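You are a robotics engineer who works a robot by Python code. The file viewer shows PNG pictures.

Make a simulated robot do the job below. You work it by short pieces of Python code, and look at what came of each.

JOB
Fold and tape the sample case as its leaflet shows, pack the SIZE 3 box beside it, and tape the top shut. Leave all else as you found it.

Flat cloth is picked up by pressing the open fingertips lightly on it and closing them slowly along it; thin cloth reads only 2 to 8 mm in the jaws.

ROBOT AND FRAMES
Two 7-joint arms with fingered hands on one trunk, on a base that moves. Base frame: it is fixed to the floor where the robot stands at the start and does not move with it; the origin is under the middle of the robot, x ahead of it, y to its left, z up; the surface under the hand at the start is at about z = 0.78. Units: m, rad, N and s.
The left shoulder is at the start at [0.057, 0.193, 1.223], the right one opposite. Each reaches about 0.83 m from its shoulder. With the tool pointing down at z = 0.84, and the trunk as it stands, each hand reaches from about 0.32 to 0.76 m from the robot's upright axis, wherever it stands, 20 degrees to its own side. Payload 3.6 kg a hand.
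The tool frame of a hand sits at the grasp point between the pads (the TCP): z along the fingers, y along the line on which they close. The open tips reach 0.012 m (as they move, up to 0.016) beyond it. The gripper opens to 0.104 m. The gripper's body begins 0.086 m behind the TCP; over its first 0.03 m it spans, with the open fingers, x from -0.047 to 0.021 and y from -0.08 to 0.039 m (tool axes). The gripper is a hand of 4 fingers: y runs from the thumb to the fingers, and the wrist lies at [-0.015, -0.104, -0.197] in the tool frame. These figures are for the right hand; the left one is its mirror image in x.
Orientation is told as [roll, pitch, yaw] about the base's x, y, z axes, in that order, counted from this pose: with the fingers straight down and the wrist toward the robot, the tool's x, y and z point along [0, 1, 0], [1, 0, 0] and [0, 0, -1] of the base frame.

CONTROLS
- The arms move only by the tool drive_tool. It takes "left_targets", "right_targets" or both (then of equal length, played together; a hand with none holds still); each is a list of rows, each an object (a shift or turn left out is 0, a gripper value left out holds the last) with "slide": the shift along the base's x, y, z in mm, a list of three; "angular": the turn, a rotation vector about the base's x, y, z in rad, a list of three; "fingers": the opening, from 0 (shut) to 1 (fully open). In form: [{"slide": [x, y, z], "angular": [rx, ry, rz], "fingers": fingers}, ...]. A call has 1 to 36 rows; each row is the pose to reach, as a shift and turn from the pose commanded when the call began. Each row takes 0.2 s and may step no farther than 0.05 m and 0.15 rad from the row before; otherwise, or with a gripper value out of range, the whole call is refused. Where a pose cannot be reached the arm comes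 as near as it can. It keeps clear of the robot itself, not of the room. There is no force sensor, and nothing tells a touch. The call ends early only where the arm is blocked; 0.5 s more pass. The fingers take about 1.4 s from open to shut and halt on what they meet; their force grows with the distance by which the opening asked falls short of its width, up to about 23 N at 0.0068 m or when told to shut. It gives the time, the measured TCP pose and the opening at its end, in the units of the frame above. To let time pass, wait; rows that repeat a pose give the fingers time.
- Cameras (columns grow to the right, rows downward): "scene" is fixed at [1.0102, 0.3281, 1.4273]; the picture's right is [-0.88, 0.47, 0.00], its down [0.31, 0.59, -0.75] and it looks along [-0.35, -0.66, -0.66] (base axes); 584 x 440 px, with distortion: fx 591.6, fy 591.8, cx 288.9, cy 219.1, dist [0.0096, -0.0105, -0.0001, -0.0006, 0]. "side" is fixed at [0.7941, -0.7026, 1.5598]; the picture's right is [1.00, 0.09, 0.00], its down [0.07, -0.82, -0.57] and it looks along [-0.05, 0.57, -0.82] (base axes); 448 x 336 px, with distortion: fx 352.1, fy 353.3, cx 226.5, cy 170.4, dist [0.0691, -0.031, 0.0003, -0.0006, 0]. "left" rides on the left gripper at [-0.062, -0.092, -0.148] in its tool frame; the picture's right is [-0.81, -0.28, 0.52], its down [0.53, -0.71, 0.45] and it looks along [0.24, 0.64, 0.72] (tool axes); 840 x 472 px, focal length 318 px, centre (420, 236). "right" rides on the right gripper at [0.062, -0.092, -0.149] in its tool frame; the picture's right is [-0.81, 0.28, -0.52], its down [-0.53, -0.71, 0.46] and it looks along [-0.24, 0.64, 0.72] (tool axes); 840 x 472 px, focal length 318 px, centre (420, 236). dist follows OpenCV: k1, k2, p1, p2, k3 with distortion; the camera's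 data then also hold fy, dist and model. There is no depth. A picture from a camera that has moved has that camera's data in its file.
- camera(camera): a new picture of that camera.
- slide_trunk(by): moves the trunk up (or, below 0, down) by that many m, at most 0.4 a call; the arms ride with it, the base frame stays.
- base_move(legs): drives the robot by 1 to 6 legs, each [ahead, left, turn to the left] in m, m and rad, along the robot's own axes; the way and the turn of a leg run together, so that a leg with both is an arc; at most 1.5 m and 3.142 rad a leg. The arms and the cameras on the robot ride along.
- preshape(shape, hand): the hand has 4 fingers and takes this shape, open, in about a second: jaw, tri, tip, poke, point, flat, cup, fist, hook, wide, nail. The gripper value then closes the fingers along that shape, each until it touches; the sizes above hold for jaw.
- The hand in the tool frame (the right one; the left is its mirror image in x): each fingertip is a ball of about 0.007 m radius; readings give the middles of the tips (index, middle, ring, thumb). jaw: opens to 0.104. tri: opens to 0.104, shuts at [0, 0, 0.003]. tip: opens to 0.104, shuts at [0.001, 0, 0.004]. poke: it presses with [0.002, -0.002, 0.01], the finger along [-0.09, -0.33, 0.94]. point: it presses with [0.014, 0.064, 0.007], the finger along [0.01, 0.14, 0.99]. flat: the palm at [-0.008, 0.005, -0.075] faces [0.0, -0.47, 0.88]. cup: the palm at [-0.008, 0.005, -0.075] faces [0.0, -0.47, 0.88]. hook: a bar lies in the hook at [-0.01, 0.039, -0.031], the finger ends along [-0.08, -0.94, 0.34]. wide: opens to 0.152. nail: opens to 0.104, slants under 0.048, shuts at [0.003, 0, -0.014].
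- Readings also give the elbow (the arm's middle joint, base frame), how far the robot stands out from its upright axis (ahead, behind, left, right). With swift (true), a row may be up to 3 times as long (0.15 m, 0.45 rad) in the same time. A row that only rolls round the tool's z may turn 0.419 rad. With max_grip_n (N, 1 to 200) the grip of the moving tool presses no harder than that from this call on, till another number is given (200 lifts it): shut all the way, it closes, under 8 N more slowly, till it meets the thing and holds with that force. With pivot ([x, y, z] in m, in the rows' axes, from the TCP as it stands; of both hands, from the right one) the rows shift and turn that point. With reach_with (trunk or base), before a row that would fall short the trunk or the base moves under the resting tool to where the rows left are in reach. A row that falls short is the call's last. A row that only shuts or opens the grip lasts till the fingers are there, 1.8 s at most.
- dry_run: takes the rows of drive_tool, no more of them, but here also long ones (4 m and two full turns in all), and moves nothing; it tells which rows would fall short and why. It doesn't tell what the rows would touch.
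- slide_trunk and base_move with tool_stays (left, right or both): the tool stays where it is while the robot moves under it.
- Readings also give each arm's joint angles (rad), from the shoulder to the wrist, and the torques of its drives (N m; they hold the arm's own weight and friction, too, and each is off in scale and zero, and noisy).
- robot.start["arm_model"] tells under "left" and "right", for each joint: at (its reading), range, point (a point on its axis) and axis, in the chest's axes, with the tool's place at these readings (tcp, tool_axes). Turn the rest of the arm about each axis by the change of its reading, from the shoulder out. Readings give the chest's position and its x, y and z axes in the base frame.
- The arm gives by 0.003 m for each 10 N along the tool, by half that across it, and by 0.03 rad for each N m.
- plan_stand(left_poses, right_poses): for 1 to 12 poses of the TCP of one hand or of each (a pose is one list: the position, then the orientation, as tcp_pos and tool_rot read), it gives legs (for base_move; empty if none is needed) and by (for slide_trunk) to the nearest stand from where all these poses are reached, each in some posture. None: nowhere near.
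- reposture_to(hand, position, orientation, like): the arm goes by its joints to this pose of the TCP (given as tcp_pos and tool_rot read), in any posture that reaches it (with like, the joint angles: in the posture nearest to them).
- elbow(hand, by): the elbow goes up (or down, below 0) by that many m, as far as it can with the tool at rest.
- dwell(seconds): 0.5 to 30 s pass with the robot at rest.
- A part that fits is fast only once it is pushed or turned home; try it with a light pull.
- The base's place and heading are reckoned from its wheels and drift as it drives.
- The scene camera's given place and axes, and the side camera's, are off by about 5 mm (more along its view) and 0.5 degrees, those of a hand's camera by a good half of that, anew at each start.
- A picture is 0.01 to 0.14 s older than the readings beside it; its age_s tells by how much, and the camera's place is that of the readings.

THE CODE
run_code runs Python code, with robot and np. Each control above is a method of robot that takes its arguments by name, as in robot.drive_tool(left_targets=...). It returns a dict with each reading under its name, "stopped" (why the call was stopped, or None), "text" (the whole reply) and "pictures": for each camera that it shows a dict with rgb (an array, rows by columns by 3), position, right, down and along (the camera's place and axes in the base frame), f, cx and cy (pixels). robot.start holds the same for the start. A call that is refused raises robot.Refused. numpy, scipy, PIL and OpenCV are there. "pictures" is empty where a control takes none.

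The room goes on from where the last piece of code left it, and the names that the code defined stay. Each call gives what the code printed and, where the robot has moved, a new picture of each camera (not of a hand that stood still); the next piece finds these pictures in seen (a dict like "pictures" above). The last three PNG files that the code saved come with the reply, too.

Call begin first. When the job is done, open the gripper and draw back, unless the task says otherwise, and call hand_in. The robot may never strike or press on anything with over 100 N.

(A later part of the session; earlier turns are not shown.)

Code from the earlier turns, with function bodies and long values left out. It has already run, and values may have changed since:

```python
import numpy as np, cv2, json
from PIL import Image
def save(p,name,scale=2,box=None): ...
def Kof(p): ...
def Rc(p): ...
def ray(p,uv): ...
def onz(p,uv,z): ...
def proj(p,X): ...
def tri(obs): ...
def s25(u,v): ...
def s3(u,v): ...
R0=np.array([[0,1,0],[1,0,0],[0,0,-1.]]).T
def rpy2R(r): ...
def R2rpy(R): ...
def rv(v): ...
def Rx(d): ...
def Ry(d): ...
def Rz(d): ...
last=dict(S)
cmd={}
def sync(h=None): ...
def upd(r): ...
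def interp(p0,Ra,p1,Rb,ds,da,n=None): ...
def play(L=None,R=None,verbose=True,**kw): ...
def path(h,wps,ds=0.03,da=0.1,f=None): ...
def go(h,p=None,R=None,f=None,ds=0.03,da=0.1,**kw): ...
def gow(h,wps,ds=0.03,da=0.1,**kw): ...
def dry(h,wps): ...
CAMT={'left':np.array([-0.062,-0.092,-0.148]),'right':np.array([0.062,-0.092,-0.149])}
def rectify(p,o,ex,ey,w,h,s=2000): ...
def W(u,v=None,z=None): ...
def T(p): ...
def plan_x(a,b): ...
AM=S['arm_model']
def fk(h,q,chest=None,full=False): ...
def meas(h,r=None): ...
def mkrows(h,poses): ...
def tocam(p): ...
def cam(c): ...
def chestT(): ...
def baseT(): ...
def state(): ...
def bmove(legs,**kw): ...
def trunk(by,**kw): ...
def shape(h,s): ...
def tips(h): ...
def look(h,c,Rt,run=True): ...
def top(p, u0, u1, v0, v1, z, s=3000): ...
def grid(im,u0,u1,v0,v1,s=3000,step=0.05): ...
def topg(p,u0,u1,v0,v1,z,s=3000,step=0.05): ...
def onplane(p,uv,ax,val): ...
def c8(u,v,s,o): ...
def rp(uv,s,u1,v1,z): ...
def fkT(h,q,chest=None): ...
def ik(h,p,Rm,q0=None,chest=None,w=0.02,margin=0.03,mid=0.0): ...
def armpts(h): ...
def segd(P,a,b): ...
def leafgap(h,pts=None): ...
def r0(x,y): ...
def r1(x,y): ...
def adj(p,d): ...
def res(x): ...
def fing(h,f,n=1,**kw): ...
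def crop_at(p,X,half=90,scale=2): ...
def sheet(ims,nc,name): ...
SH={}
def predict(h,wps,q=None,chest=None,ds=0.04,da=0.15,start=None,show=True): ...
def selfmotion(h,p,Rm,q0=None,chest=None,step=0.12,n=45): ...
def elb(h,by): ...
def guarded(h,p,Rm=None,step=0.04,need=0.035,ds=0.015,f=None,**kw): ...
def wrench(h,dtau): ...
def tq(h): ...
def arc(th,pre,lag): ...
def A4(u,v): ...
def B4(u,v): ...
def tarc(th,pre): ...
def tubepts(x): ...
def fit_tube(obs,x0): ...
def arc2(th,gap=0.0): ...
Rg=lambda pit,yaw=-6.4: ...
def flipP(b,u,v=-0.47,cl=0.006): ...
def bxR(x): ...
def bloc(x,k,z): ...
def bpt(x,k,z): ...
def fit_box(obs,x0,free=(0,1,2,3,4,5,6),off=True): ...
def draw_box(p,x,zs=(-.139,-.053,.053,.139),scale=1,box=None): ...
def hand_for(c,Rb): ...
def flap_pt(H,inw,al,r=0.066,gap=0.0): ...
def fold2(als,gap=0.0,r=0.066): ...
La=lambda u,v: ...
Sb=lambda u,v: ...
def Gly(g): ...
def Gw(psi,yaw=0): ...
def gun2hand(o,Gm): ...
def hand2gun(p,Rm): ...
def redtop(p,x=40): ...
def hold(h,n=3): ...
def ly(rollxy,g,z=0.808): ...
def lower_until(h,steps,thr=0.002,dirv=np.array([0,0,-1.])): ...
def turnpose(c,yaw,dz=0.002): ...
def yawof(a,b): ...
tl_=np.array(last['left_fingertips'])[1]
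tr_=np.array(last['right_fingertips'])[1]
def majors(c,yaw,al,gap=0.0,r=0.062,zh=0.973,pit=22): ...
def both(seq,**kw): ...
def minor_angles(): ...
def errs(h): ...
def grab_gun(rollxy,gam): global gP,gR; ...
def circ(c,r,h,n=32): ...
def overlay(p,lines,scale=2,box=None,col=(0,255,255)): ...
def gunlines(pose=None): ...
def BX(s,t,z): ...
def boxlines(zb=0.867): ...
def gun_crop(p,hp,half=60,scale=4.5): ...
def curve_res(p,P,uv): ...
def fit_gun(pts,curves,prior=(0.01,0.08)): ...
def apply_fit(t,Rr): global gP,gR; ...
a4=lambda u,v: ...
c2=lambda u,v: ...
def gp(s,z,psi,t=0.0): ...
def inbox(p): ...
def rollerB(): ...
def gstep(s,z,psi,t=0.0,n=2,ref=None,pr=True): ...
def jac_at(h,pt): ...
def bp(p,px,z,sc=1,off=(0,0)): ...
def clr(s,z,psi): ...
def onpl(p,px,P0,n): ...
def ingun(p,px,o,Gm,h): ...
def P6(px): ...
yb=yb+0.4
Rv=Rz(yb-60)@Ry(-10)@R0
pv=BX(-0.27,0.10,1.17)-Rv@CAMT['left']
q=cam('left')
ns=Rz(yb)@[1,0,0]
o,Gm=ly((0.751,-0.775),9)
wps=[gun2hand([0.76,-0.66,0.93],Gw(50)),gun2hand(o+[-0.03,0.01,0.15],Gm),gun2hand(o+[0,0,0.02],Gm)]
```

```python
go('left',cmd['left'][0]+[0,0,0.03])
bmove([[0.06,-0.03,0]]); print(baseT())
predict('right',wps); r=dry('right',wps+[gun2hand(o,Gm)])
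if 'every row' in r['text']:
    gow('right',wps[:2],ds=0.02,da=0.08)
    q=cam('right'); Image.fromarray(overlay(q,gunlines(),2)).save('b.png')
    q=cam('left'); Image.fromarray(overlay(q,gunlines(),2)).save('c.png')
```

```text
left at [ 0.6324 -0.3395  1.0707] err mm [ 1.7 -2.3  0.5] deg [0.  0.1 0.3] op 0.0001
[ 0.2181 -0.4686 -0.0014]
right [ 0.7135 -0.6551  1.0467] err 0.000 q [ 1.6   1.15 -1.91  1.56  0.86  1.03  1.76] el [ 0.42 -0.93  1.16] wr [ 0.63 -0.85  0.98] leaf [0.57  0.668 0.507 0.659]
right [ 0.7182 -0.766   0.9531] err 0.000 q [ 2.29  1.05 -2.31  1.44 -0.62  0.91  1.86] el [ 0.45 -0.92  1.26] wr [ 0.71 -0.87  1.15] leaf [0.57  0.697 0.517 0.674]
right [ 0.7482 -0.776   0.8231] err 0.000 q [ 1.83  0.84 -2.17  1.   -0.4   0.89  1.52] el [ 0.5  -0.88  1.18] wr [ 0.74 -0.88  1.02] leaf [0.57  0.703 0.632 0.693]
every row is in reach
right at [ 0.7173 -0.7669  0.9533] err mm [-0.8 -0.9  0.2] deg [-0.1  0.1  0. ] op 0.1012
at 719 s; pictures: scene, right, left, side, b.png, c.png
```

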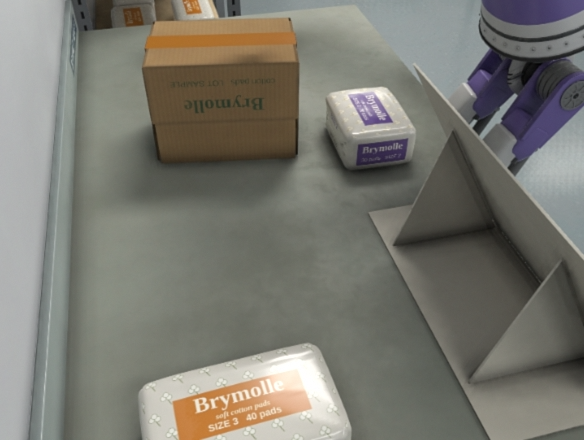

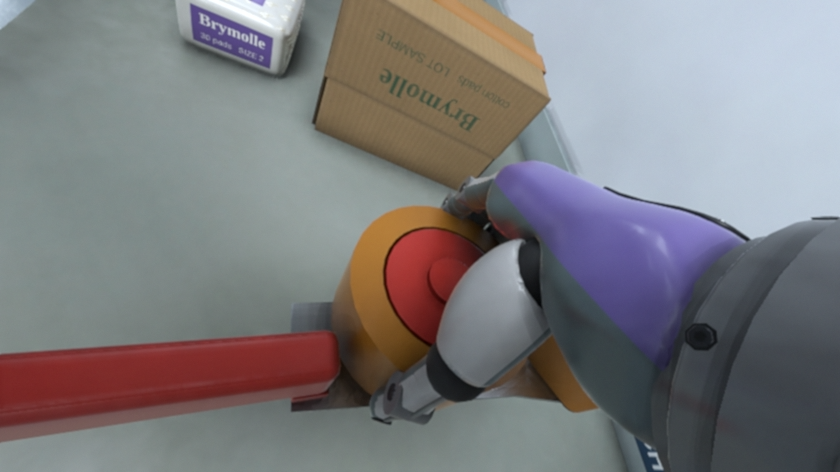

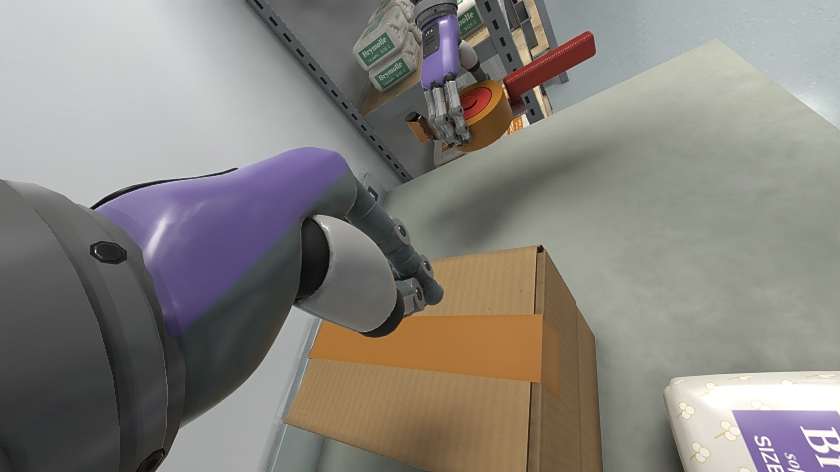

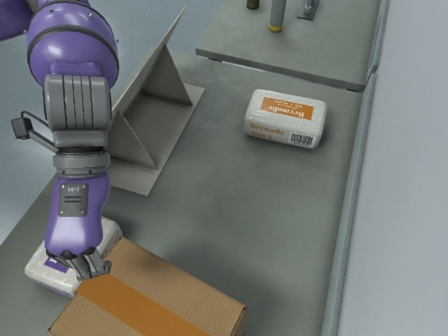

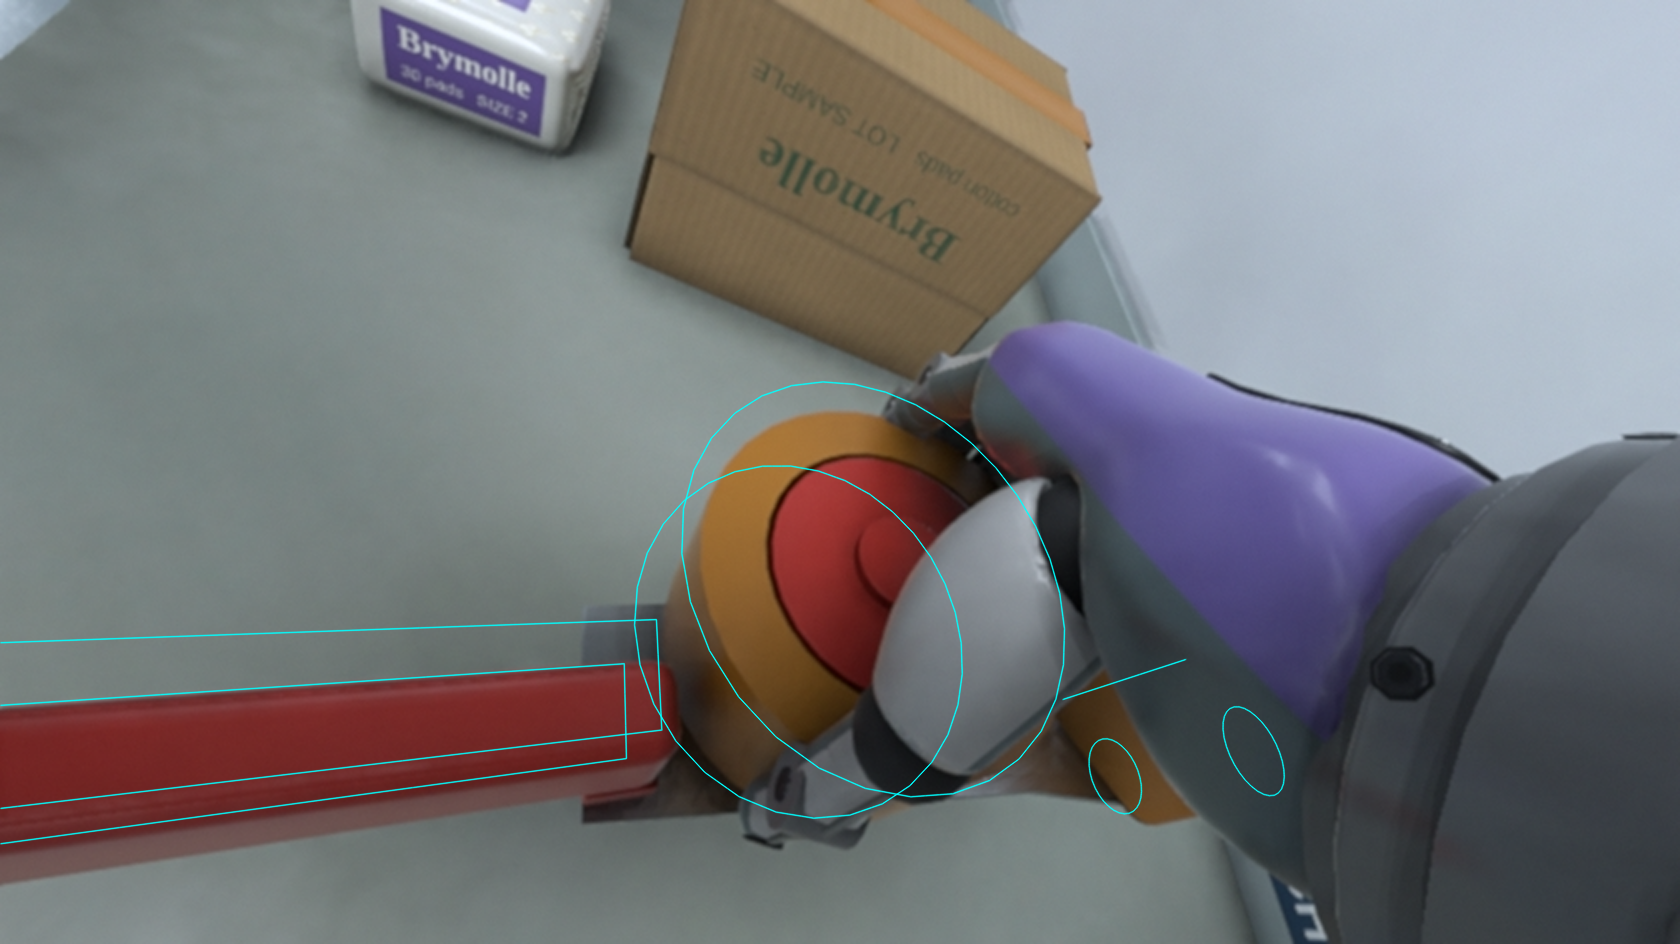

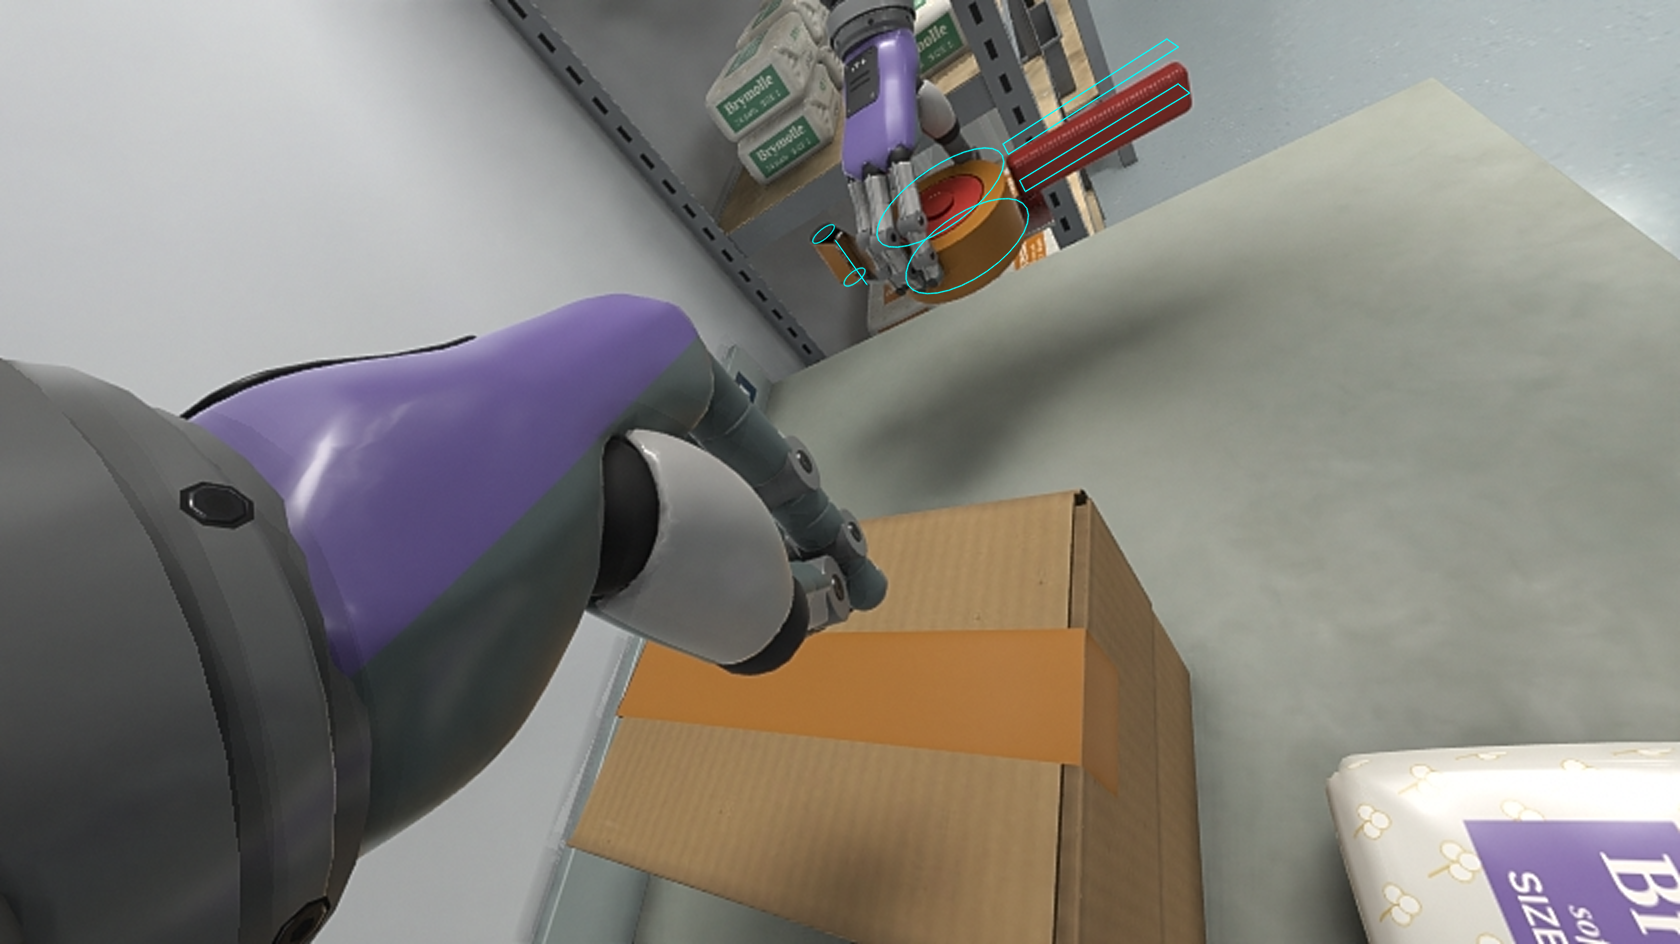

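```python
go('right',*gun2hand(o+[0,0,0.03],Gm),ds=0.015)
lower_until('right',[0.008,0.012,0.016,0.019,0.022,0.025,0.028,0.031])
q=cam('left'); Image.fromarray(overlay(q,gunlines(),4,box=(380,30,700,240))).save('c.png'); print(cmd['right'][0], tips('right'))
```

```text
right at [ 0.7473 -0.7754  0.833 ] err mm [-0.9  0.5 -0.1] deg [0.  0.1 0. ] op 0.1012
   0.008 0.0001 [-0.4 -0.5 -0.2]
   0.012 0.0015 [ 0.9 -0.  -1.1]
   0.016 -0.0002 [-0.8 -0.5  0.8]
   0.019 0.0004 [ 0.4  0.  -2.4]
   0.022 0.0029 [ 0.7 -0.5 -4.2]
[ 0.7482 -0.776   0.8111] [[ 0.7643 -0.7138  0.8165]
 [ 0.7783 -0.7207  0.8118]
 [ 0.7949 -0.7262  0.8139]
 [ 0.7266 -0.8255  0.8119]]
at 724 s; pictures: scene, right, side, c.png
```

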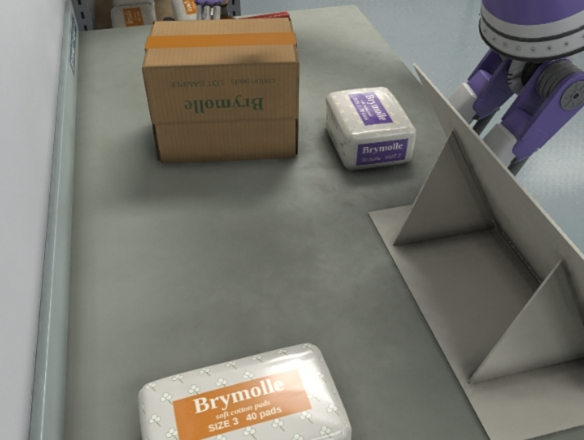

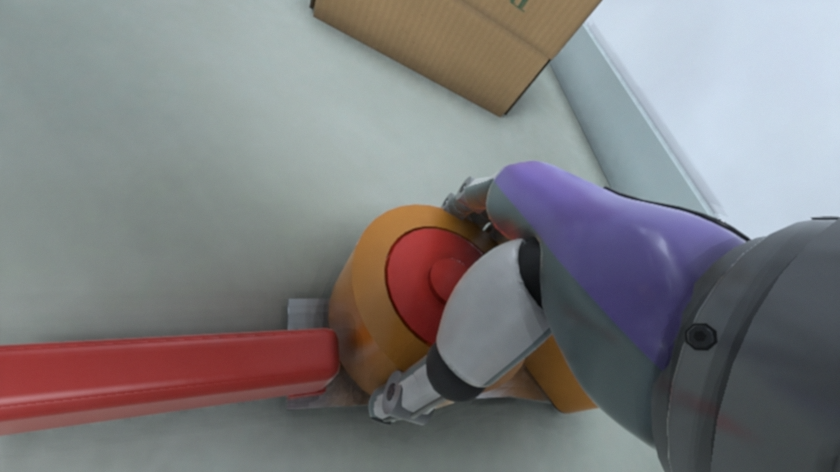

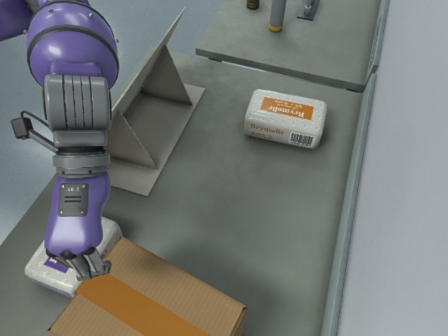

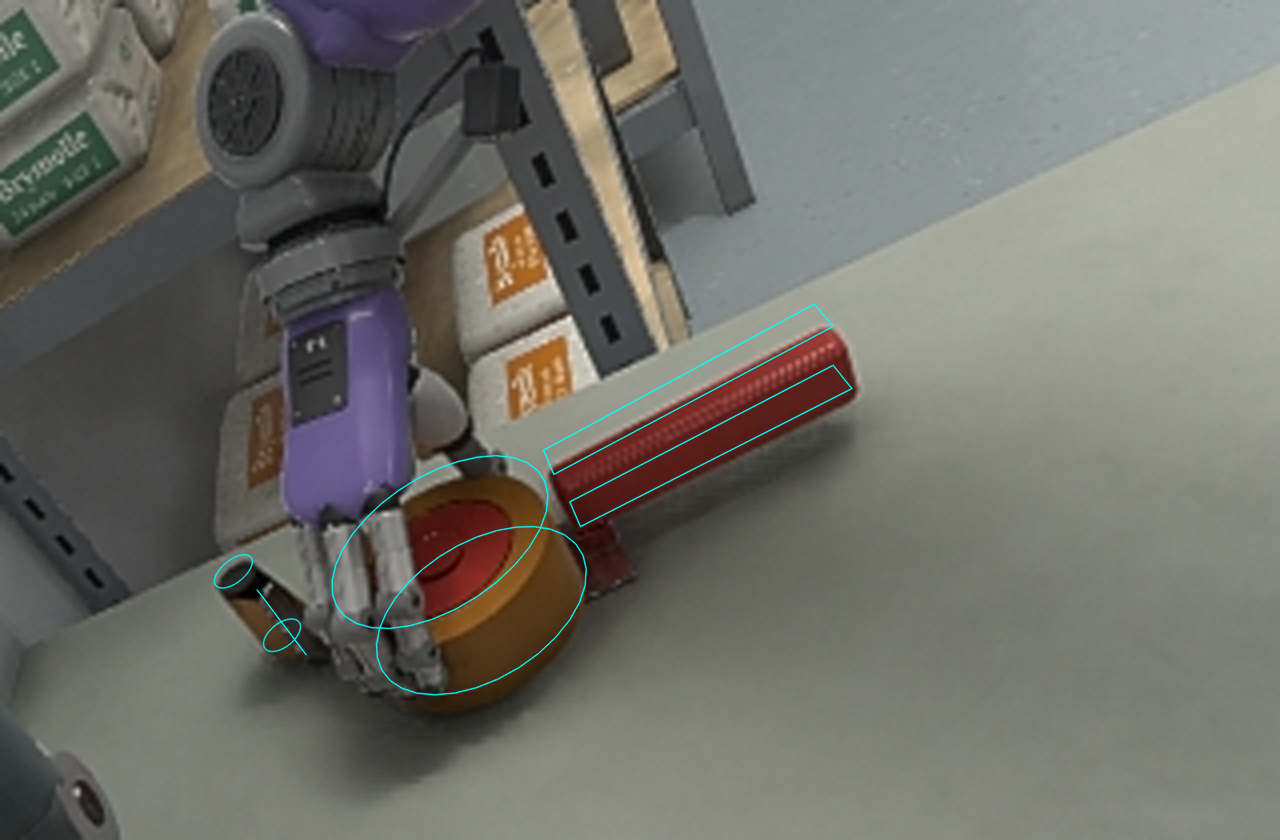

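```python
fing('right',0.8); fing('right',0.95); sync('right')
go('right',cmd['right'][0]+[0,0,0.06],ds=0.012); go('right',cmd['right'][0]+[-0.02,0.02,0.10])
q=cam('right'); save(q,'b.png',2)
print(tl_,tr_)
for k in [('flat',1),('flat',0.5),('jaw',0.5),('jaw',0)]: print(k,np.round(SH[k],3).tolist())
print(np.round(AM['left']['range'],2).tolist(),np.round(AM['right']['range'],2).tolist())
```

```text
right at [ 0.7477 -0.7757  0.871 ] err mm [ 1.   0.4 -0.2] deg [-0.1  0.1 -0. ] op 0.143
right at [ 0.7279 -0.7543  0.9715] err mm [1.2 1.7 0.3] deg [-0.1  0.   0. ] op 0.143
[ 0.011   0.1062 -0.0196] [-0.0109  0.1056 -0.0198]
('flat', 1) [[-0.012, 0.089, -0.018], [0.011, 0.104, -0.015], [0.032, 0.093, -0.019], [-0.043, 0.054, -0.047]]
('flat', 0.5) [[-0.012, 0.096, -0.024], [0.011, 0.106, -0.02], [0.033, 0.098, -0.023], [-0.041, 0.056, -0.047]]
('jaw', 0.5) [[-0.006, 0.033, 0.003], [0.011, 0.033, 0.005], [0.028, 0.034, -0.0], [-0.0, -0.034, 0.003]]
('jaw', 0) [[-0.007, 0.003, 0.004], [0.011, 0.003, 0.004], [0.027, 0.004, -0.001], [0.0, -0.007, 0.003]]
[[-1.15, 2.97], [-0.4, 2.57], [-2.57, 2.57], [0.03, 2.51], [-2.86, 2.86], [-2.01, 2.01], [-3.0, 3.0]] [[-1.15, 2.97], [-0.4, 2.57], [-2.57, 2.57], [0.03, 2.51], [-2.86, 2.86], [-2.01, 2.01], [-3.0, 3.0]]
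at 729 s; pictures: scene, right, side, b.png
```

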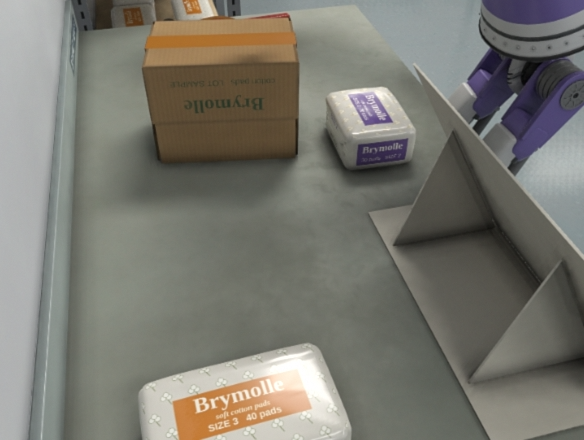

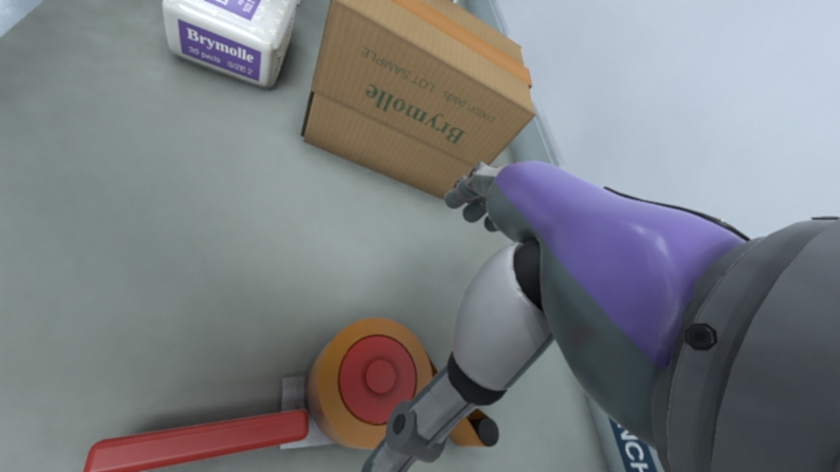

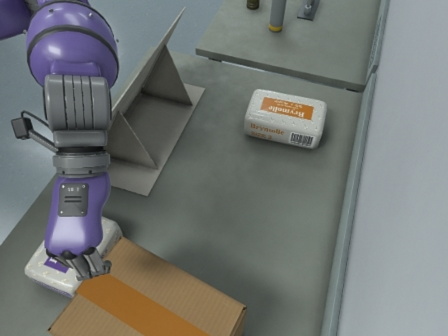

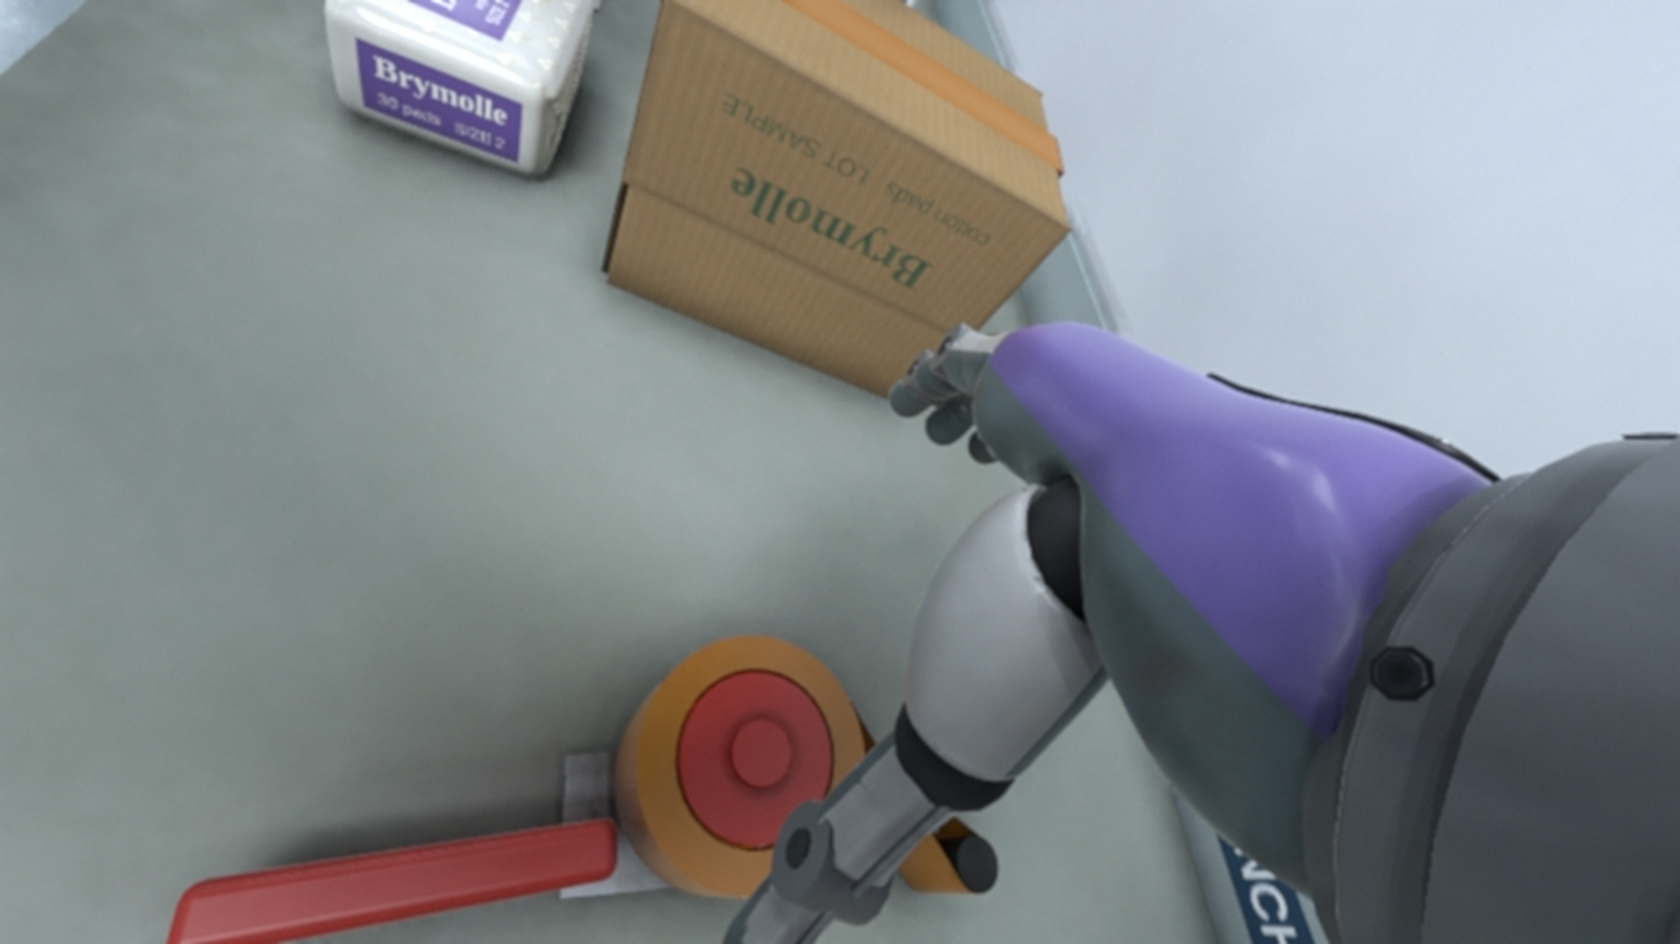

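```python
TLc=np.array([0.011,0.101,-0.022]); TRc=TLc*[-1,1,1]
def sq(P,yaw,phi,w,th=75):
    P=np.array(P,float); t=Rz(yaw)@np.array([0,1.,0]); B=Rz(yaw)@Ry(phi-90)
    Ra,Rb=B@Rz(90)@Ry(th)@R0,B@Rz(-90)@Ry(th)@R0
    return (P+t*w-Ra@TLc,Ra),(P-t*w-Rb@TRc,Rb)
def chest_at(u,v):
    c,A=chestT(); b=baseT(); return c+[u-b[0],v-b[1],0],A
P0=BX(-0.01,0,0.907)
seq0=[sq(P0+[0,0,0.12],yb,80,0.13),sq(P0,yb,80,0.13),sq(P0,yb,80,0.093),sq([0.64,-0.53,0.93],0,80,0.093)]
for i,h in enumerate(('left','right')):
    p,Rm=seq0[0][i]
    print(h,'cur q',np.round(last[h+'_joint angles'],2))
    sols=[]
    for j5 in(-2,-1,0,1,2):
      for j7 in(-2.5,-1,1,2.5):
        for j6 in(-1,1):
            q,ep,er,el=ik(h,p,Rm,np.array([1.9,0.8,-1.8,1.2,j5,j6,j7]))
            if ep<1e-3 and er<5e-3: sols.append(np.r_[q,el])
    sols=np.array(sols); print(np.unique((sols*2).round()/2,axis=0)[:14])
    predict(h,[s[i] for s in seq0])
```

```text
left cur q [ 2.    1.03 -1.55  1.95  1.89 -0.83 -0.39]
[[ 1.5  1.  -1.   1.5  2.  -1.5  2.   0.5 -0.   1. ]
 [ 2.  -0.5  2.   1.5  2.   2.  -2.5  0.5 -0.5  1.5]
 [ 2.   1.  -2.   1.5 -1.   1.5 -1.5  0.5 -0.   1.5]
 [ 2.   1.  -1.5  1.5 -1.   1.5 -1.5  0.5 -0.   1. ]
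 [ 2.   1.  -1.5  1.5  2.  -1.5  1.5  0.5 -0.   1. ]
 [ 2.   1.  -1.5  1.5  2.  -1.5  2.   0.5 -0.   1. ]
 [ 2.   1.  -1.5  1.5  2.5 -1.5  1.5  0.5 -0.   1.5]
 [ 2.5  0.5 -2.5  1.5 -0.5  1.  -2.   0.5 -0.   1.5]
 [ 2.5  0.5 -2.5  1.5 -0.   1.  -2.   0.5 -0.   1.5]
 [ 2.5  0.5 -2.5  1.5  3.  -1.   1.5  0.5 -0.   1.5]
 [ 2.5  1.  -2.5  1.5 -0.5  1.  -1.5  0.5 -0.   1.5]
 [ 2.5  1.  -2.   1.5 -0.5  1.  -1.5  0.5 -0.   1.5]
 [ 2.5  1.  -2.   1.5  2.5 -1.   1.5  0.5 -0.   1.5]]
left [ 0.7803 -0.3087  1.1194] err 0.000 q [ 2.2   0.88 -1.83  1.31  2.37 -1.26  1.64] el [ 0.49 -0.05  1.27] wr [ 0.77 -0.14  1.27] leaf [0.147 0.136 0.195 0.209]
left [ 0.7803 -0.3087  0.9994] err 0.000 q [ 1.98  0.86 -1.86  1.28  2.36 -1.08  1.49] el [ 0.5  -0.06  1.22] wr [ 0.77 -0.14  1.15] leaf [0.118 0.093 0.182 0.205]
left [ 0.7743 -0.3452  0.9994] err 0.000 q [ 1.99  0.83 -1.87  1.37  2.33 -1.    1.58] el [ 0.5  -0.06  1.22] wr [ 0.76 -0.18  1.15] leaf [0.12  0.096 0.186 0.206]
left [ 0.6349 -0.4844  1.0224] err 0.000 q [ 2.38  0.74 -2.26  2.19  1.62 -0.39  2.82] el [ 0.51 -0.08  1.31] wr [ 0.59 -0.32  1.17] leaf [0.132 0.097 0.161 0.181]
right cur q [ 2.24  1.05 -2.17  1.43 -0.71  0.96  1.96]
[[ 1.5  0.5 -1.   2.   1.5 -1.5  2.5  0.5 -1.   1. ]
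 [ 2.   1.  -2.   2.  -1.   1.  -0.5  0.5 -1.   1.5]
 [ 2.   1.  -1.5  2.  -1.5  1.  -0.5  0.5 -1.   1. ]
 [ 2.   1.  -1.5  2.  -1.5  1.  -0.5  0.5 -1.   1.5]
 [ 2.   1.  -1.5  2.   1.5 -1.   2.5  0.5 -1.   1. ]
 [ 2.   1.  -1.5  2.   2.  -1.   2.5  0.5 -1.   1.5]
 [ 2.5  0.5 -2.5  2.  -1.   0.5 -1.   0.5 -1.   1.5]
 [ 2.5  0.5 -2.5  2.  -0.5  0.5 -1.   0.5 -1.   1.5]
 [ 2.5  0.5 -2.5  2.   2.5 -0.5  2.   0.5 -1.   1.5]
 [ 2.5  0.5 -2.5  2.   2.5 -0.5  2.5  0.5 -1.   1.5]
 [ 2.5  0.5 -2.5  2.   3.  -0.5  2.   0.5 -1.   1.5]
 [ 2.5  0.5 -2.   2.  -1.   0.5 -0.5  0.5 -1.   1.5]
 [ 2.5  0.5 -2.   2.   2.  -0.5  2.5  0.5 -1.   1.5]
 [ 2.5  1.  -2.   2.   2.  -1.   2.5  0.5 -1.   1.5]]
right [ 0.7536 -0.4717  1.1194] err 0.080 q [ 2.56  0.65 -2.24  1.82  2.27 -0.57  2.41] el [ 0.5  -0.83  1.36] wr [ 0.69 -0.63  1.27] leaf [0.57  0.508 0.361 0.534]
right [ 0.7536 -0.4717  0.9994] err 0.000 q [ 2.34  0.59 -2.35  1.79  2.15 -0.31  2.38] el [ 0.54 -0.82  1.3 ] wr [ 0.69 -0.63  1.15] leaf [0.57  0.473 0.354 0.5  ]
right [ 0.7596 -0.4352  0.9994] err 0.000 q [ 2.33  0.47 -2.35  1.74  2.16 -0.28  2.45] el [ 0.55 -0.78  1.31] wr [ 0.69 -0.59  1.15] leaf [0.57  0.44  0.329 0.469]
right [ 0.6349 -0.5756  1.0224] err 0.000 q [ 2.55  1.12 -2.47  2.17  2.08 -0.55  2.1 ] el [ 0.42 -0.93  1.29] wr [ 0.59 -0.74  1.17] leaf [0.57  0.464 0.34  0.488]
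at 729 s; pictures: none, as the robot has not moved
```

```python
def seqA(c=(0.65,-0.53)):
    P=np.array([*c,0.907]); w=0.093
    return [sq(P,0,120,0.12),sq(P,0,120,w),sq(P+[0,0,0.075],0,115,w),sq(P+[0,0,0.075],0,90,w),sq(P+[0,0,0.075],0,70,w),sq(P+[0.01,0,0.07],0,50,w),sq(P+[0.01,0,0.03],0,30,w),sq(P+[0.01,0,0.0],0,30,w),
     sq(P+[0.01,0,0.0],0,30,0.125),sq(P+[0.01,0,0.0],0,125,0.125),sq(P+[0.01,0,0.0],0,125,w),sq(P+[0.02,0,0.06],0,105,w),sq(P+[0.04,0,0.05],0,70,w),sq(P+[0.06,0.01,0.0],0,45,w),sq(P+[0.07,0.02,-0.058],0,35,w)]
for i,h,q0 in((0,'left',[2.1,0.9,-1.8,1.3,-0.8,1.2,-1.5]),(1,'right',[2.2,0.9,-1.9,1.8,-1.2,0.8,-0.6])):
    q=ik(h,*seq0[0][i],np.array(q0))[0]
    q=predict(h,[s[i] for s in seq0],q=q,start=seq0[0][i])
    predict(h,[s[i] for s in seqA()],q=q,start=seq0[-1][i],chest=chest_at(0.19,-0.52))
```

```text
left [ 0.7803 -0.3087  1.1194] err 0.000 q [ 2.18  0.88 -1.78  1.31 -0.8   1.27 -1.48] el [ 0.49 -0.05  1.27] wr [ 0.77 -0.14  1.27] leaf [0.165 0.161 0.234 0.276]
left [ 0.7803 -0.3087  0.9994] err 0.000 q [ 1.95  0.86 -1.82  1.28 -0.82  1.09 -1.64] el [ 0.5  -0.06  1.22] wr [ 0.77 -0.14  1.15] leaf [0.115 0.091 0.182 0.205]
left [ 0.7743 -0.3452  0.9994] err 0.000 q [ 1.97  0.83 -1.83  1.37 -0.85  1.01 -1.55] el [ 0.5  -0.06  1.22] wr [ 0.76 -0.18  1.15] leaf [0.115 0.093 0.186 0.206]
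left [ 0.6349 -0.4844  1.0224] err 0.000 q [ 2.31  0.78 -2.18  2.19 -1.55  0.45 -0.31] el [ 0.5  -0.07  1.29] wr [ 0.59 -0.32  1.17] leaf [0.128 0.094 0.161 0.181]
left [ 0.7055 -0.4574  0.9811] err 0.000 q [ 1.97  0.58 -1.97  1.16 -0.55  1.35 -1.1 ] el [ 0.52 -0.18  1.22] wr [ 0.77 -0.29  1.12] leaf [0.119 0.113 0.191 0.211]
left [ 0.7055 -0.4844  0.9811] err 0.000 q [ 1.97  0.53 -1.96  1.17 -0.55  1.31 -1.06] el [ 0.53 -0.19  1.22] wr [ 0.77 -0.32  1.12] leaf [0.122 0.121 0.252 0.272]
left [ 0.6988 -0.4844  1.0606] err 0.000 q [ 2.15  0.62 -1.94  1.36 -0.57  1.28 -0.95] el [ 0.51 -0.17  1.26] wr [ 0.75 -0.32  1.2 ] leaf [0.142 0.14  0.259 0.279]
left [ 0.661  -0.4844  1.0739] err 0.000 q [ 2.32  0.86 -2.02  1.89 -0.9   0.83 -0.86] el [ 0.46 -0.11  1.29] wr [ 0.65 -0.32  1.23] leaf [0.173 0.164 0.235 0.255]
left [ 0.6289 -0.4844  1.0721] err 0.000 q [ 2.48  0.96 -2.23  2.23 -1.47  0.48 -0.54] el [ 0.43 -0.08  1.31] wr [ 0.56 -0.32  1.21] leaf [0.207 0.172 0.21  0.23 ]
left [ 0.6094 -0.4844  1.0544] err 0.000 q [ 2.23  1.09 -2.14  2.44 -2.53  0.53  0.06] el [ 0.41 -0.06  1.25] wr [ 0.5  -0.32  1.16] leaf [0.189 0.143 0.188 0.208]
left [ 0.5859 -0.4844  0.9925] err 0.000 q [ 0.43  0.92 -0.62  2.44 -2.82  0.65 -0.77] el [ 0.28 -0.09  1.02] wr [ 0.45 -0.32  1.06] leaf [0.145 0.111 0.174 0.194]
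left [ 0.5859 -0.4844  0.9625] err 0.000 q [ 0.36  0.87 -0.6   2.36 -2.83  0.57 -0.85] el [ 0.26 -0.1   1.01] wr [ 0.45 -0.32  1.03] leaf [0.173 0.124 0.168 0.188]
left [ 0.5859 -0.4524  0.9625] err 0.000 q [ 0.31  0.99 -0.54  2.35 -2.78  0.46 -0.83] el [ 0.25 -0.07  1.04] wr [ 0.45 -0.29  1.03] leaf [0.195 0.112 0.139 0.159]
left [ 0.7217 -0.4524  0.9759] err 0.000 q [ 1.5   0.43 -0.92  0.92 -1.31  1.84 -0.88] el [ 0.52 -0.22  1.11] wr [ 0.8  -0.29  1.11] leaf [0.035 0.025 0.126 0.146]
left [ 0.7217 -0.4844  0.9759] err 0.000 q [ 1.5   0.37 -0.93  0.93 -1.32  1.8  -0.83] el [ 0.52 -0.23  1.11] wr [ 0.8  -0.32  1.11] leaf [0.069 0.074 0.27  0.29 ]
left [ 0.7044 -0.4844  1.0529] err 0.000 q [ 1.48  0.58 -0.85  1.47 -1.38  1.63 -0.68] el [ 0.5  -0.17  1.12] wr [ 0.73 -0.32  1.2 ] leaf [0.041 0.046 0.259 0.279]
left [ 0.6689 -0.4844  1.0471] err 0.000 q [ 1.25  0.83 -0.81  2.06 -1.79  1.21 -0.71] el [ 0.43 -0.11  1.09] wr [ 0.6  -0.32  1.18] leaf [0.039 0.043 0.199 0.219]
left [ 0.6528 -0.4744  0.9797] err 0.000 q [ 0.87  0.95 -0.83  2.2  -2.34  0.73 -0.8 ] el [ 0.35 -0.09  1.06] wr [ 0.54 -0.31  1.08] leaf [0.085 0.062 0.145 0.165]
left [ 0.6511 -0.4644  0.9107] err 0.000 q [ 0.66  0.9  -0.84  2.04 -2.62  0.41 -0.88] el [ 0.32 -0.09  1.03] wr [ 0.52 -0.3   0.99] leaf [0.125 0.066 0.131 0.151]
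right [ 0.7536 -0.4717  1.1194] err 0.000 q [ 2.28  0.76 -1.85  1.82 -1.22  0.79 -0.52] el [ 0.51 -0.86  1.29] wr [ 0.69 -0.63  1.27] leaf [0.57  0.508 0.361 0.534]
right [ 0.7536 -0.4717  0.9994] err 0.000 q [ 2.07  0.73 -1.97  1.79 -1.4   0.56 -0.53] el [ 0.53 -0.85  1.24] wr [ 0.69 -0.63  1.15] leaf [0.57  0.473 0.354 0.5  ]
right [ 0.7596 -0.4352  0.9994] err 0.000 q [ 2.08  0.62 -1.97  1.74 -1.43  0.54 -0.43] el [ 0.54 -0.82  1.24] wr [ 0.69 -0.59  1.15] leaf [0.57  0.44  0.329 0.469]
right [ 0.6349 -0.5756  1.0224] err 0.000 q [ 2.15  1.23 -1.99  2.17 -1.26  0.74 -0.91] el [ 0.4  -0.95  1.24] wr [ 0.59 -0.74  1.17] leaf [0.57  0.464 0.34  0.488]
right [ 0.7055 -0.6026  0.9811] err 0.000 q [ 1.93  0.63 -1.89  1.15 -0.62  1.4  -1.1 ] el [ 0.51 -0.87  1.21] wr [ 0.77 -0.77  1.12] leaf [0.626 0.58  0.422 0.579]
right [ 0.7055 -0.5756  0.9811] err 0.000 q [ 1.93  0.59 -1.89  1.17 -0.62  1.36 -1.06] el [ 0.52 -0.86  1.21] wr [ 0.77 -0.74  1.12] leaf [0.626 0.599 0.434 0.605]
right [ 0.6988 -0.5756  1.0606] err 0.000 q [ 2.1   0.68 -1.86  1.36 -0.63  1.34 -0.94] el [ 0.5  -0.89  1.25] wr [ 0.75 -0.74  1.2 ] leaf [0.626 0.602 0.428 0.605]
right [ 0.661  -0.5756  1.0739] err 0.000 q [ 2.23  0.94 -1.91  1.88 -0.96  0.91 -0.87] el [ 0.45 -0.95  1.27] wr [ 0.65 -0.74  1.23] leaf [0.626 0.591 0.419 0.59 ]
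right [ 0.6289 -0.5756  1.0721] err 0.000 q [ 2.32  1.09 -2.04  2.23 -1.46  0.62 -0.64] el [ 0.41 -0.98  1.27] wr [ 0.56 -0.74  1.21] leaf [0.626 0.58  0.412 0.576]
right [ 0.6094 -0.5756  1.0544] err 0.000 q [ 2.16  1.2  -2.05  2.43 -2.38  0.51 -0.16] el [ 0.38 -0.99  1.24] wr [ 0.5  -0.74  1.16] leaf [0.626 0.572 0.409 0.565]
right [ 0.5859 -0.5756  0.9925] err 0.000 q [ 0.42  1.04 -0.61  2.43 -2.83  0.55 -0.68] el [ 0.28 -0.97  1.05] wr [ 0.45 -0.74  1.06] leaf [0.626 0.567 0.408 0.551]
right [ 0.5859 -0.5756  0.9625] err 0.000 q [ 0.34  0.97 -0.59  2.36 -2.83  0.49 -0.78] el [ 0.26 -0.96  1.04] wr [ 0.45 -0.74  1.03] leaf [0.626 0.565 0.411 0.549]
right [ 0.5859 -0.6076  0.9625] err 0.000 q [ 0.28  1.09 -0.52  2.34 -2.79  0.37 -0.75] el [ 0.25 -0.98  1.07] wr [ 0.45 -0.77  1.03] leaf [0.626 0.596 0.442 0.581]
right [ 0.7217 -0.6076  0.9759] err 0.000 q [ 1.53  0.48 -1.    0.9  -1.25  1.83 -0.92] el [ 0.51 -0.83  1.12] wr [ 0.8  -0.77  1.11] leaf [0.62  0.593 0.444 0.58 ]
right [ 0.7217 -0.5756  0.9759] err 0.000 q [ 1.52  0.43 -1.    0.93 -1.25  1.79 -0.87] el [ 0.52 -0.82  1.11] wr [ 0.8  -0.74  1.11] leaf [0.614 0.605 0.44  0.615]
right [ 0.7044 -0.5756  1.0529] err 0.000 q [ 1.52  0.66 -0.92  1.47 -1.31  1.6  -0.72] el [ 0.49 -0.88  1.13] wr [ 0.73 -0.74  1.2 ] leaf [0.623 0.602 0.43  0.605]
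right [ 0.6689 -0.5756  1.0471] err 0.000 q [ 1.29  0.93 -0.87  2.06 -1.71  1.13 -0.76] el [ 0.42 -0.95  1.11] wr [ 0.6  -0.74  1.18] leaf [0.626 0.576 0.42  0.577]
right [ 0.6528 -0.5656  0.9797] err 0.000 q [ 0.94  0.99 -0.91  2.2  -2.36  0.68 -0.74] el [ 0.36 -0.96  1.07] wr [ 0.54 -0.73  1.08] leaf [0.626 0.55  0.411 0.542]
right [ 0.6511 -0.5556  0.9107] err 0.000 q [ 0.71  0.88 -0.91  2.05 -2.74  0.44 -0.76] el [ 0.33 -0.94  1.02] wr [ 0.52 -0.72  0.99] leaf [0.626 0.539 0.411 0.526]
at 729 s; pictures: none, as the robot has not moved
```

```python
def seqA(c=(0.66,-0.54),th=80):
    P=np.array([*c,0.900]); w=0.093; S=lambda d,f,w=w: sq(P+d,0,f,w,th)
    return [S([0,0,0],120),S([0,0,0.075],112),S([0.01,0,0.075],90),S([0.02,0,0.075],70),S([0.02,0,0.07],50),S([0.02,0,0.04],30),S([0.02,0,0.009],30),
     S([0.02,0,0.009],120),S([0.02,0,0.07],105),S([0.04,0,0.05],70),S([0.06,0.01,0.0],42),S([0.06,0.02,-0.044],30)]
for i,h,q0 in((0,'left',[2.0,0.7,-1.7,1.2,2.4,-1.4,2.0]),(0,'left',[1.6,0.7,-1.2,1.2,2.0,-1.4,2.0]),(1,'right',[1.8,0.7,-1.5,1.2,2.2,-1.4,2.0])):
    ch=chest_at(0.19,-0.55); S=seqA(); q=ik(h,*S[0][i],np.array(q0),ch)[0]
    predict(h,[s[i] for s in S],q=q,start=S[0][i],chest=ch); print()
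```

```text
left [ 0.7173 -0.4862  0.9773] err 0.000 q [ 1.83  0.6  -1.74  1.09  2.49 -1.39  2.06] el [ 0.52 -0.2   1.18] wr [ 0.77 -0.31  1.1 ] leaf [0.1   0.1   0.245 0.265]
left [ 0.706  -0.4862  1.0596] err 0.000 q [ 1.99  0.74 -1.72  1.37  2.44 -1.31  2.18] el [ 0.49 -0.17  1.23] wr [ 0.74 -0.31  1.19] leaf [0.109 0.108 0.245 0.265]
left [ 0.681  -0.4862  1.0706] err 0.000 q [ 2.04  0.95 -1.73  1.78  2.2  -0.96  2.17] el [ 0.45 -0.12  1.24] wr [ 0.67 -0.31  1.21] leaf [0.138 0.132 0.224 0.244]
left [ 0.6576 -0.4862  1.0686] err 0.000 q [ 2.06  1.1  -1.8   2.08  1.84 -0.65  2.24] el [ 0.41 -0.09  1.23] wr [ 0.6  -0.31  1.19] leaf [0.16  0.133 0.194 0.214]
left [ 0.6269 -0.4862  1.0503] err 0.000 q [ 1.96  1.22 -1.87  2.31  1.05 -0.39  2.62] el [ 0.38 -0.07  1.22] wr [ 0.53 -0.31  1.15] leaf [0.178 0.122 0.167 0.187]
left [ 0.6027 -0.4862  0.9973] err 0.000 q [ 1.01  1.23 -1.22  2.33  0.02 -0.32  2.97] el [ 0.33 -0.07  1.13] wr [ 0.48 -0.31  1.05] leaf [0.17  0.107 0.153 0.173]
left [ 0.6027 -0.4862  0.9663] err 0.000 q [ 0.88  1.18 -1.15  2.25 -0.07 -0.28  2.97] el [ 0.32 -0.08  1.1 ] wr [ 0.48 -0.31  1.02] leaf [0.166 0.1   0.148 0.168]
left [ 0.7373 -0.4862  0.9863] err 0.000 q [ 1.87  0.52 -1.82  0.95  2.57 -1.45  2.  ] el [ 0.53 -0.22  1.19] wr [ 0.79 -0.31  1.11] leaf [0.111 0.08  0.143 0.163]
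left [ 0.7154 -0.4862  1.0595] err 0.000 q [ 2.06  0.76 -1.82  1.42  2.46 -1.19  2.09] el [ 0.49 -0.16  1.24] wr [ 0.74 -0.31  1.2 ] leaf [0.127 0.126 0.253 0.273]
left [ 0.6776 -0.4862  1.0436] err 0.000 q [ 2.11  1.03 -1.94  1.98  1.93 -0.56  2.12] el [ 0.43 -0.1   1.24] wr [ 0.62 -0.31  1.17] leaf [0.149 0.124 0.184 0.204]
left [ 0.6563 -0.4762  0.9722] err 0.000 q [ 1.54  1.15 -1.69  2.1   0.57 -0.22  2.76] el [ 0.38 -0.08  1.16] wr [ 0.54 -0.3   1.05] leaf [0.14  0.069 0.131 0.151]
left [ 0.6427 -0.4662  0.9133] err 0.000 q [ 0.85  1.07 -1.13  1.98 -0.01 -0.09  2.86] el [ 0.33 -0.09  1.08] wr [ 0.52 -0.29  0.97] leaf [0.14  0.063 0.12  0.14 ]

left [ 0.7173 -0.4862  0.9773] err 0.000 q [ 1.58  0.59 -1.25  1.09  2.13 -1.56  2.21] el [ 0.5  -0.21  1.13] wr [ 0.77 -0.31  1.1 ] leaf [0.067 0.07  0.245 0.265]
left [ 0.706  -0.4862  1.0596] err 0.000 q [ 1.67  0.72 -1.2   1.37  2.12 -1.5   2.35] el [ 0.49 -0.17  1.16] wr [ 0.74 -0.31  1.19] leaf [0.068 0.07  0.245 0.265]
left [ 0.681  -0.4862  1.0706] err 0.000 q [ 1.62  0.92 -1.16  1.78  1.92 -1.2   2.32] el [ 0.45 -0.12  1.16] wr [ 0.67 -0.31  1.21] leaf [0.081 0.082 0.224 0.244]
left [ 0.6576 -0.4862  1.0686] err 0.000 q [ 1.53  1.08 -1.16  2.08  1.66 -0.91  2.31] el [ 0.41 -0.09  1.16] wr [ 0.6  -0.31  1.19] leaf [0.105 0.092 0.194 0.214]
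left [ 0.6269 -0.4862  1.0503] err 0.000 q [ 1.36  1.22 -1.2   2.31  1.15 -0.59  2.41] el [ 0.36 -0.07  1.16] wr [ 0.53 -0.31  1.15] leaf [0.137 0.103 0.167 0.187]
left [ 0.6027 -0.4862  0.9973] err 0.000 q [ 0.85  1.2  -1.03  2.33  0.2  -0.33  2.76] el [ 0.32 -0.07  1.11] wr [ 0.48 -0.31  1.05] leaf [0.166 0.107 0.153 0.173]
left [ 0.6027 -0.4862  0.9663] err 0.000 q [ 0.76  1.15 -1.01  2.25  0.11 -0.28  2.77] el [ 0.31 -0.08  1.09] wr [ 0.48 -0.31  1.02] leaf [0.168 0.102 0.148 0.168]
left [ 0.7373 -0.4862  0.9863] err 0.000 q [ 1.77  0.54 -1.59  0.95  2.39 -1.5   2.08] el [ 0.52 -0.22  1.17] wr [ 0.79 -0.31  1.11] leaf [0.087 0.072 0.143 0.163]
left [ 0.7154 -0.4862  1.0595] err 0.000 q [ 1.9   0.77 -1.56  1.42  2.29 -1.28  2.19] el [ 0.49 -0.16  1.21] wr [ 0.74 -0.31  1.2 ] leaf [0.102 0.104 0.253 0.273]
left [ 0.6776 -0.4862  1.0436] err 0.000 q [ 1.85  1.06 -1.62  1.98  1.79 -0.69  2.19] el [ 0.42 -0.1   1.2 ] wr [ 0.62 -0.31  1.17] leaf [0.119 0.106 0.184 0.204]
left [ 0.6563 -0.4762  0.9722] err 0.000 q [ 1.43  1.15 -1.55  2.1   0.71 -0.24  2.58] el [ 0.38 -0.08  1.15] wr [ 0.54 -0.3   1.05] leaf [0.14  0.069 0.131 0.151]
left [ 0.6427 -0.4662  0.9133] err 0.000 q [ 0.83  1.07 -1.1   1.98  0.14 -0.09  2.71] el [ 0.33 -0.1   1.07] wr [ 0.52 -0.29  0.97] leaf [0.141 0.063 0.12  0.14 ]

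right [ 0.7173 -0.5938  0.9773] err 0.000 q [ 1.72  0.58 -1.52  1.11  2.32 -1.43  2.16] el [ 0.51 -0.89  1.16] wr [ 0.77 -0.77  1.1 ] leaf [0.652 0.628 0.455 0.634]
right [ 0.706  -0.5938  1.0596] err 0.000 q [ 1.85  0.72 -1.49  1.39  2.29 -1.36  2.29] el [ 0.5  -0.93  1.2 ] wr [ 0.74 -0.77  1.19] leaf [0.652 0.628 0.447 0.631]
right [ 0.681  -0.5938  1.0706] err 0.000 q [ 1.86  0.92 -1.48  1.79  2.04 -1.03  2.3 ] el [ 0.46 -0.97  1.21] wr [ 0.67 -0.77  1.21] leaf [0.652 0.619 0.441 0.619]
right [ 0.6576 -0.5938  1.0686] err 0.000 q [ 1.84  1.07 -1.53  2.09  1.69 -0.75  2.36] el [ 0.42 -1.    1.2 ] wr [ 0.6  -0.77  1.19] leaf [0.652 0.607 0.435 0.606]
right [ 0.6269 -0.5938  1.0503] err 0.000 q [ 1.7   1.18 -1.58  2.32  1.   -0.51  2.65] el [ 0.39 -1.02  1.19] wr [ 0.53 -0.77  1.15] leaf [0.652 0.598 0.429 0.591]
right [ 0.6027 -0.5938  0.9973] err 0.000 q [ 1.04  1.17 -1.25  2.34  0.01 -0.39  2.97] el [ 0.34 -1.02  1.11] wr [ 0.48 -0.77  1.05] leaf [0.652 0.594 0.428 0.578]
right [ 0.6027 -0.5938  0.9663] err 0.000 q [ 0.91  1.13 -1.19  2.26 -0.08 -0.34  2.97] el [ 0.33 -1.01  1.09] wr [ 0.48 -0.77  1.02] leaf [0.652 0.592 0.431 0.576]
right [ 0.7373 -0.5938  0.9863] err 0.000 q [ 1.84  0.51 -1.74  0.97  2.51 -1.43  2.06] el [ 0.53 -0.87  1.18] wr [ 0.79 -0.77  1.11] leaf [0.65  0.59  0.432 0.576]
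right [ 0.7154 -0.5938  1.0595] err 0.000 q [ 2.01  0.74 -1.73  1.43  2.39 -1.19  2.16] el [ 0.5  -0.93  1.23] wr [ 0.74 -0.77  1.2 ] leaf [0.652 0.631 0.45  0.634]
right [ 0.6776 -0.5938  1.0436] err 0.000 q [ 2.04  1.   -1.86  1.99  1.82 -0.57  2.23] el [ 0.44 -0.99  1.23] wr [ 0.62 -0.77  1.17] leaf [0.652 0.604 0.439 0.604]
right [ 0.6563 -0.5838  0.9722] err 0.000 q [ 1.49  1.05 -1.63  2.12  0.41 -0.33  2.91] el [ 0.41 -1.    1.14] wr [ 0.54 -0.76  1.05] leaf [0.652 0.58  0.43  0.569]
right [ 0.6427 -0.5738  0.9133] err 0.000 q [ 0.94  0.94 -1.23  2.01 -0.13 -0.26  2.97] el [ 0.36 -0.98  1.05] wr [ 0.52 -0.75  0.97] leaf [0.652 0.57  0.425 0.555]
at 729 s; pictures: none, as the robot has not moved
```

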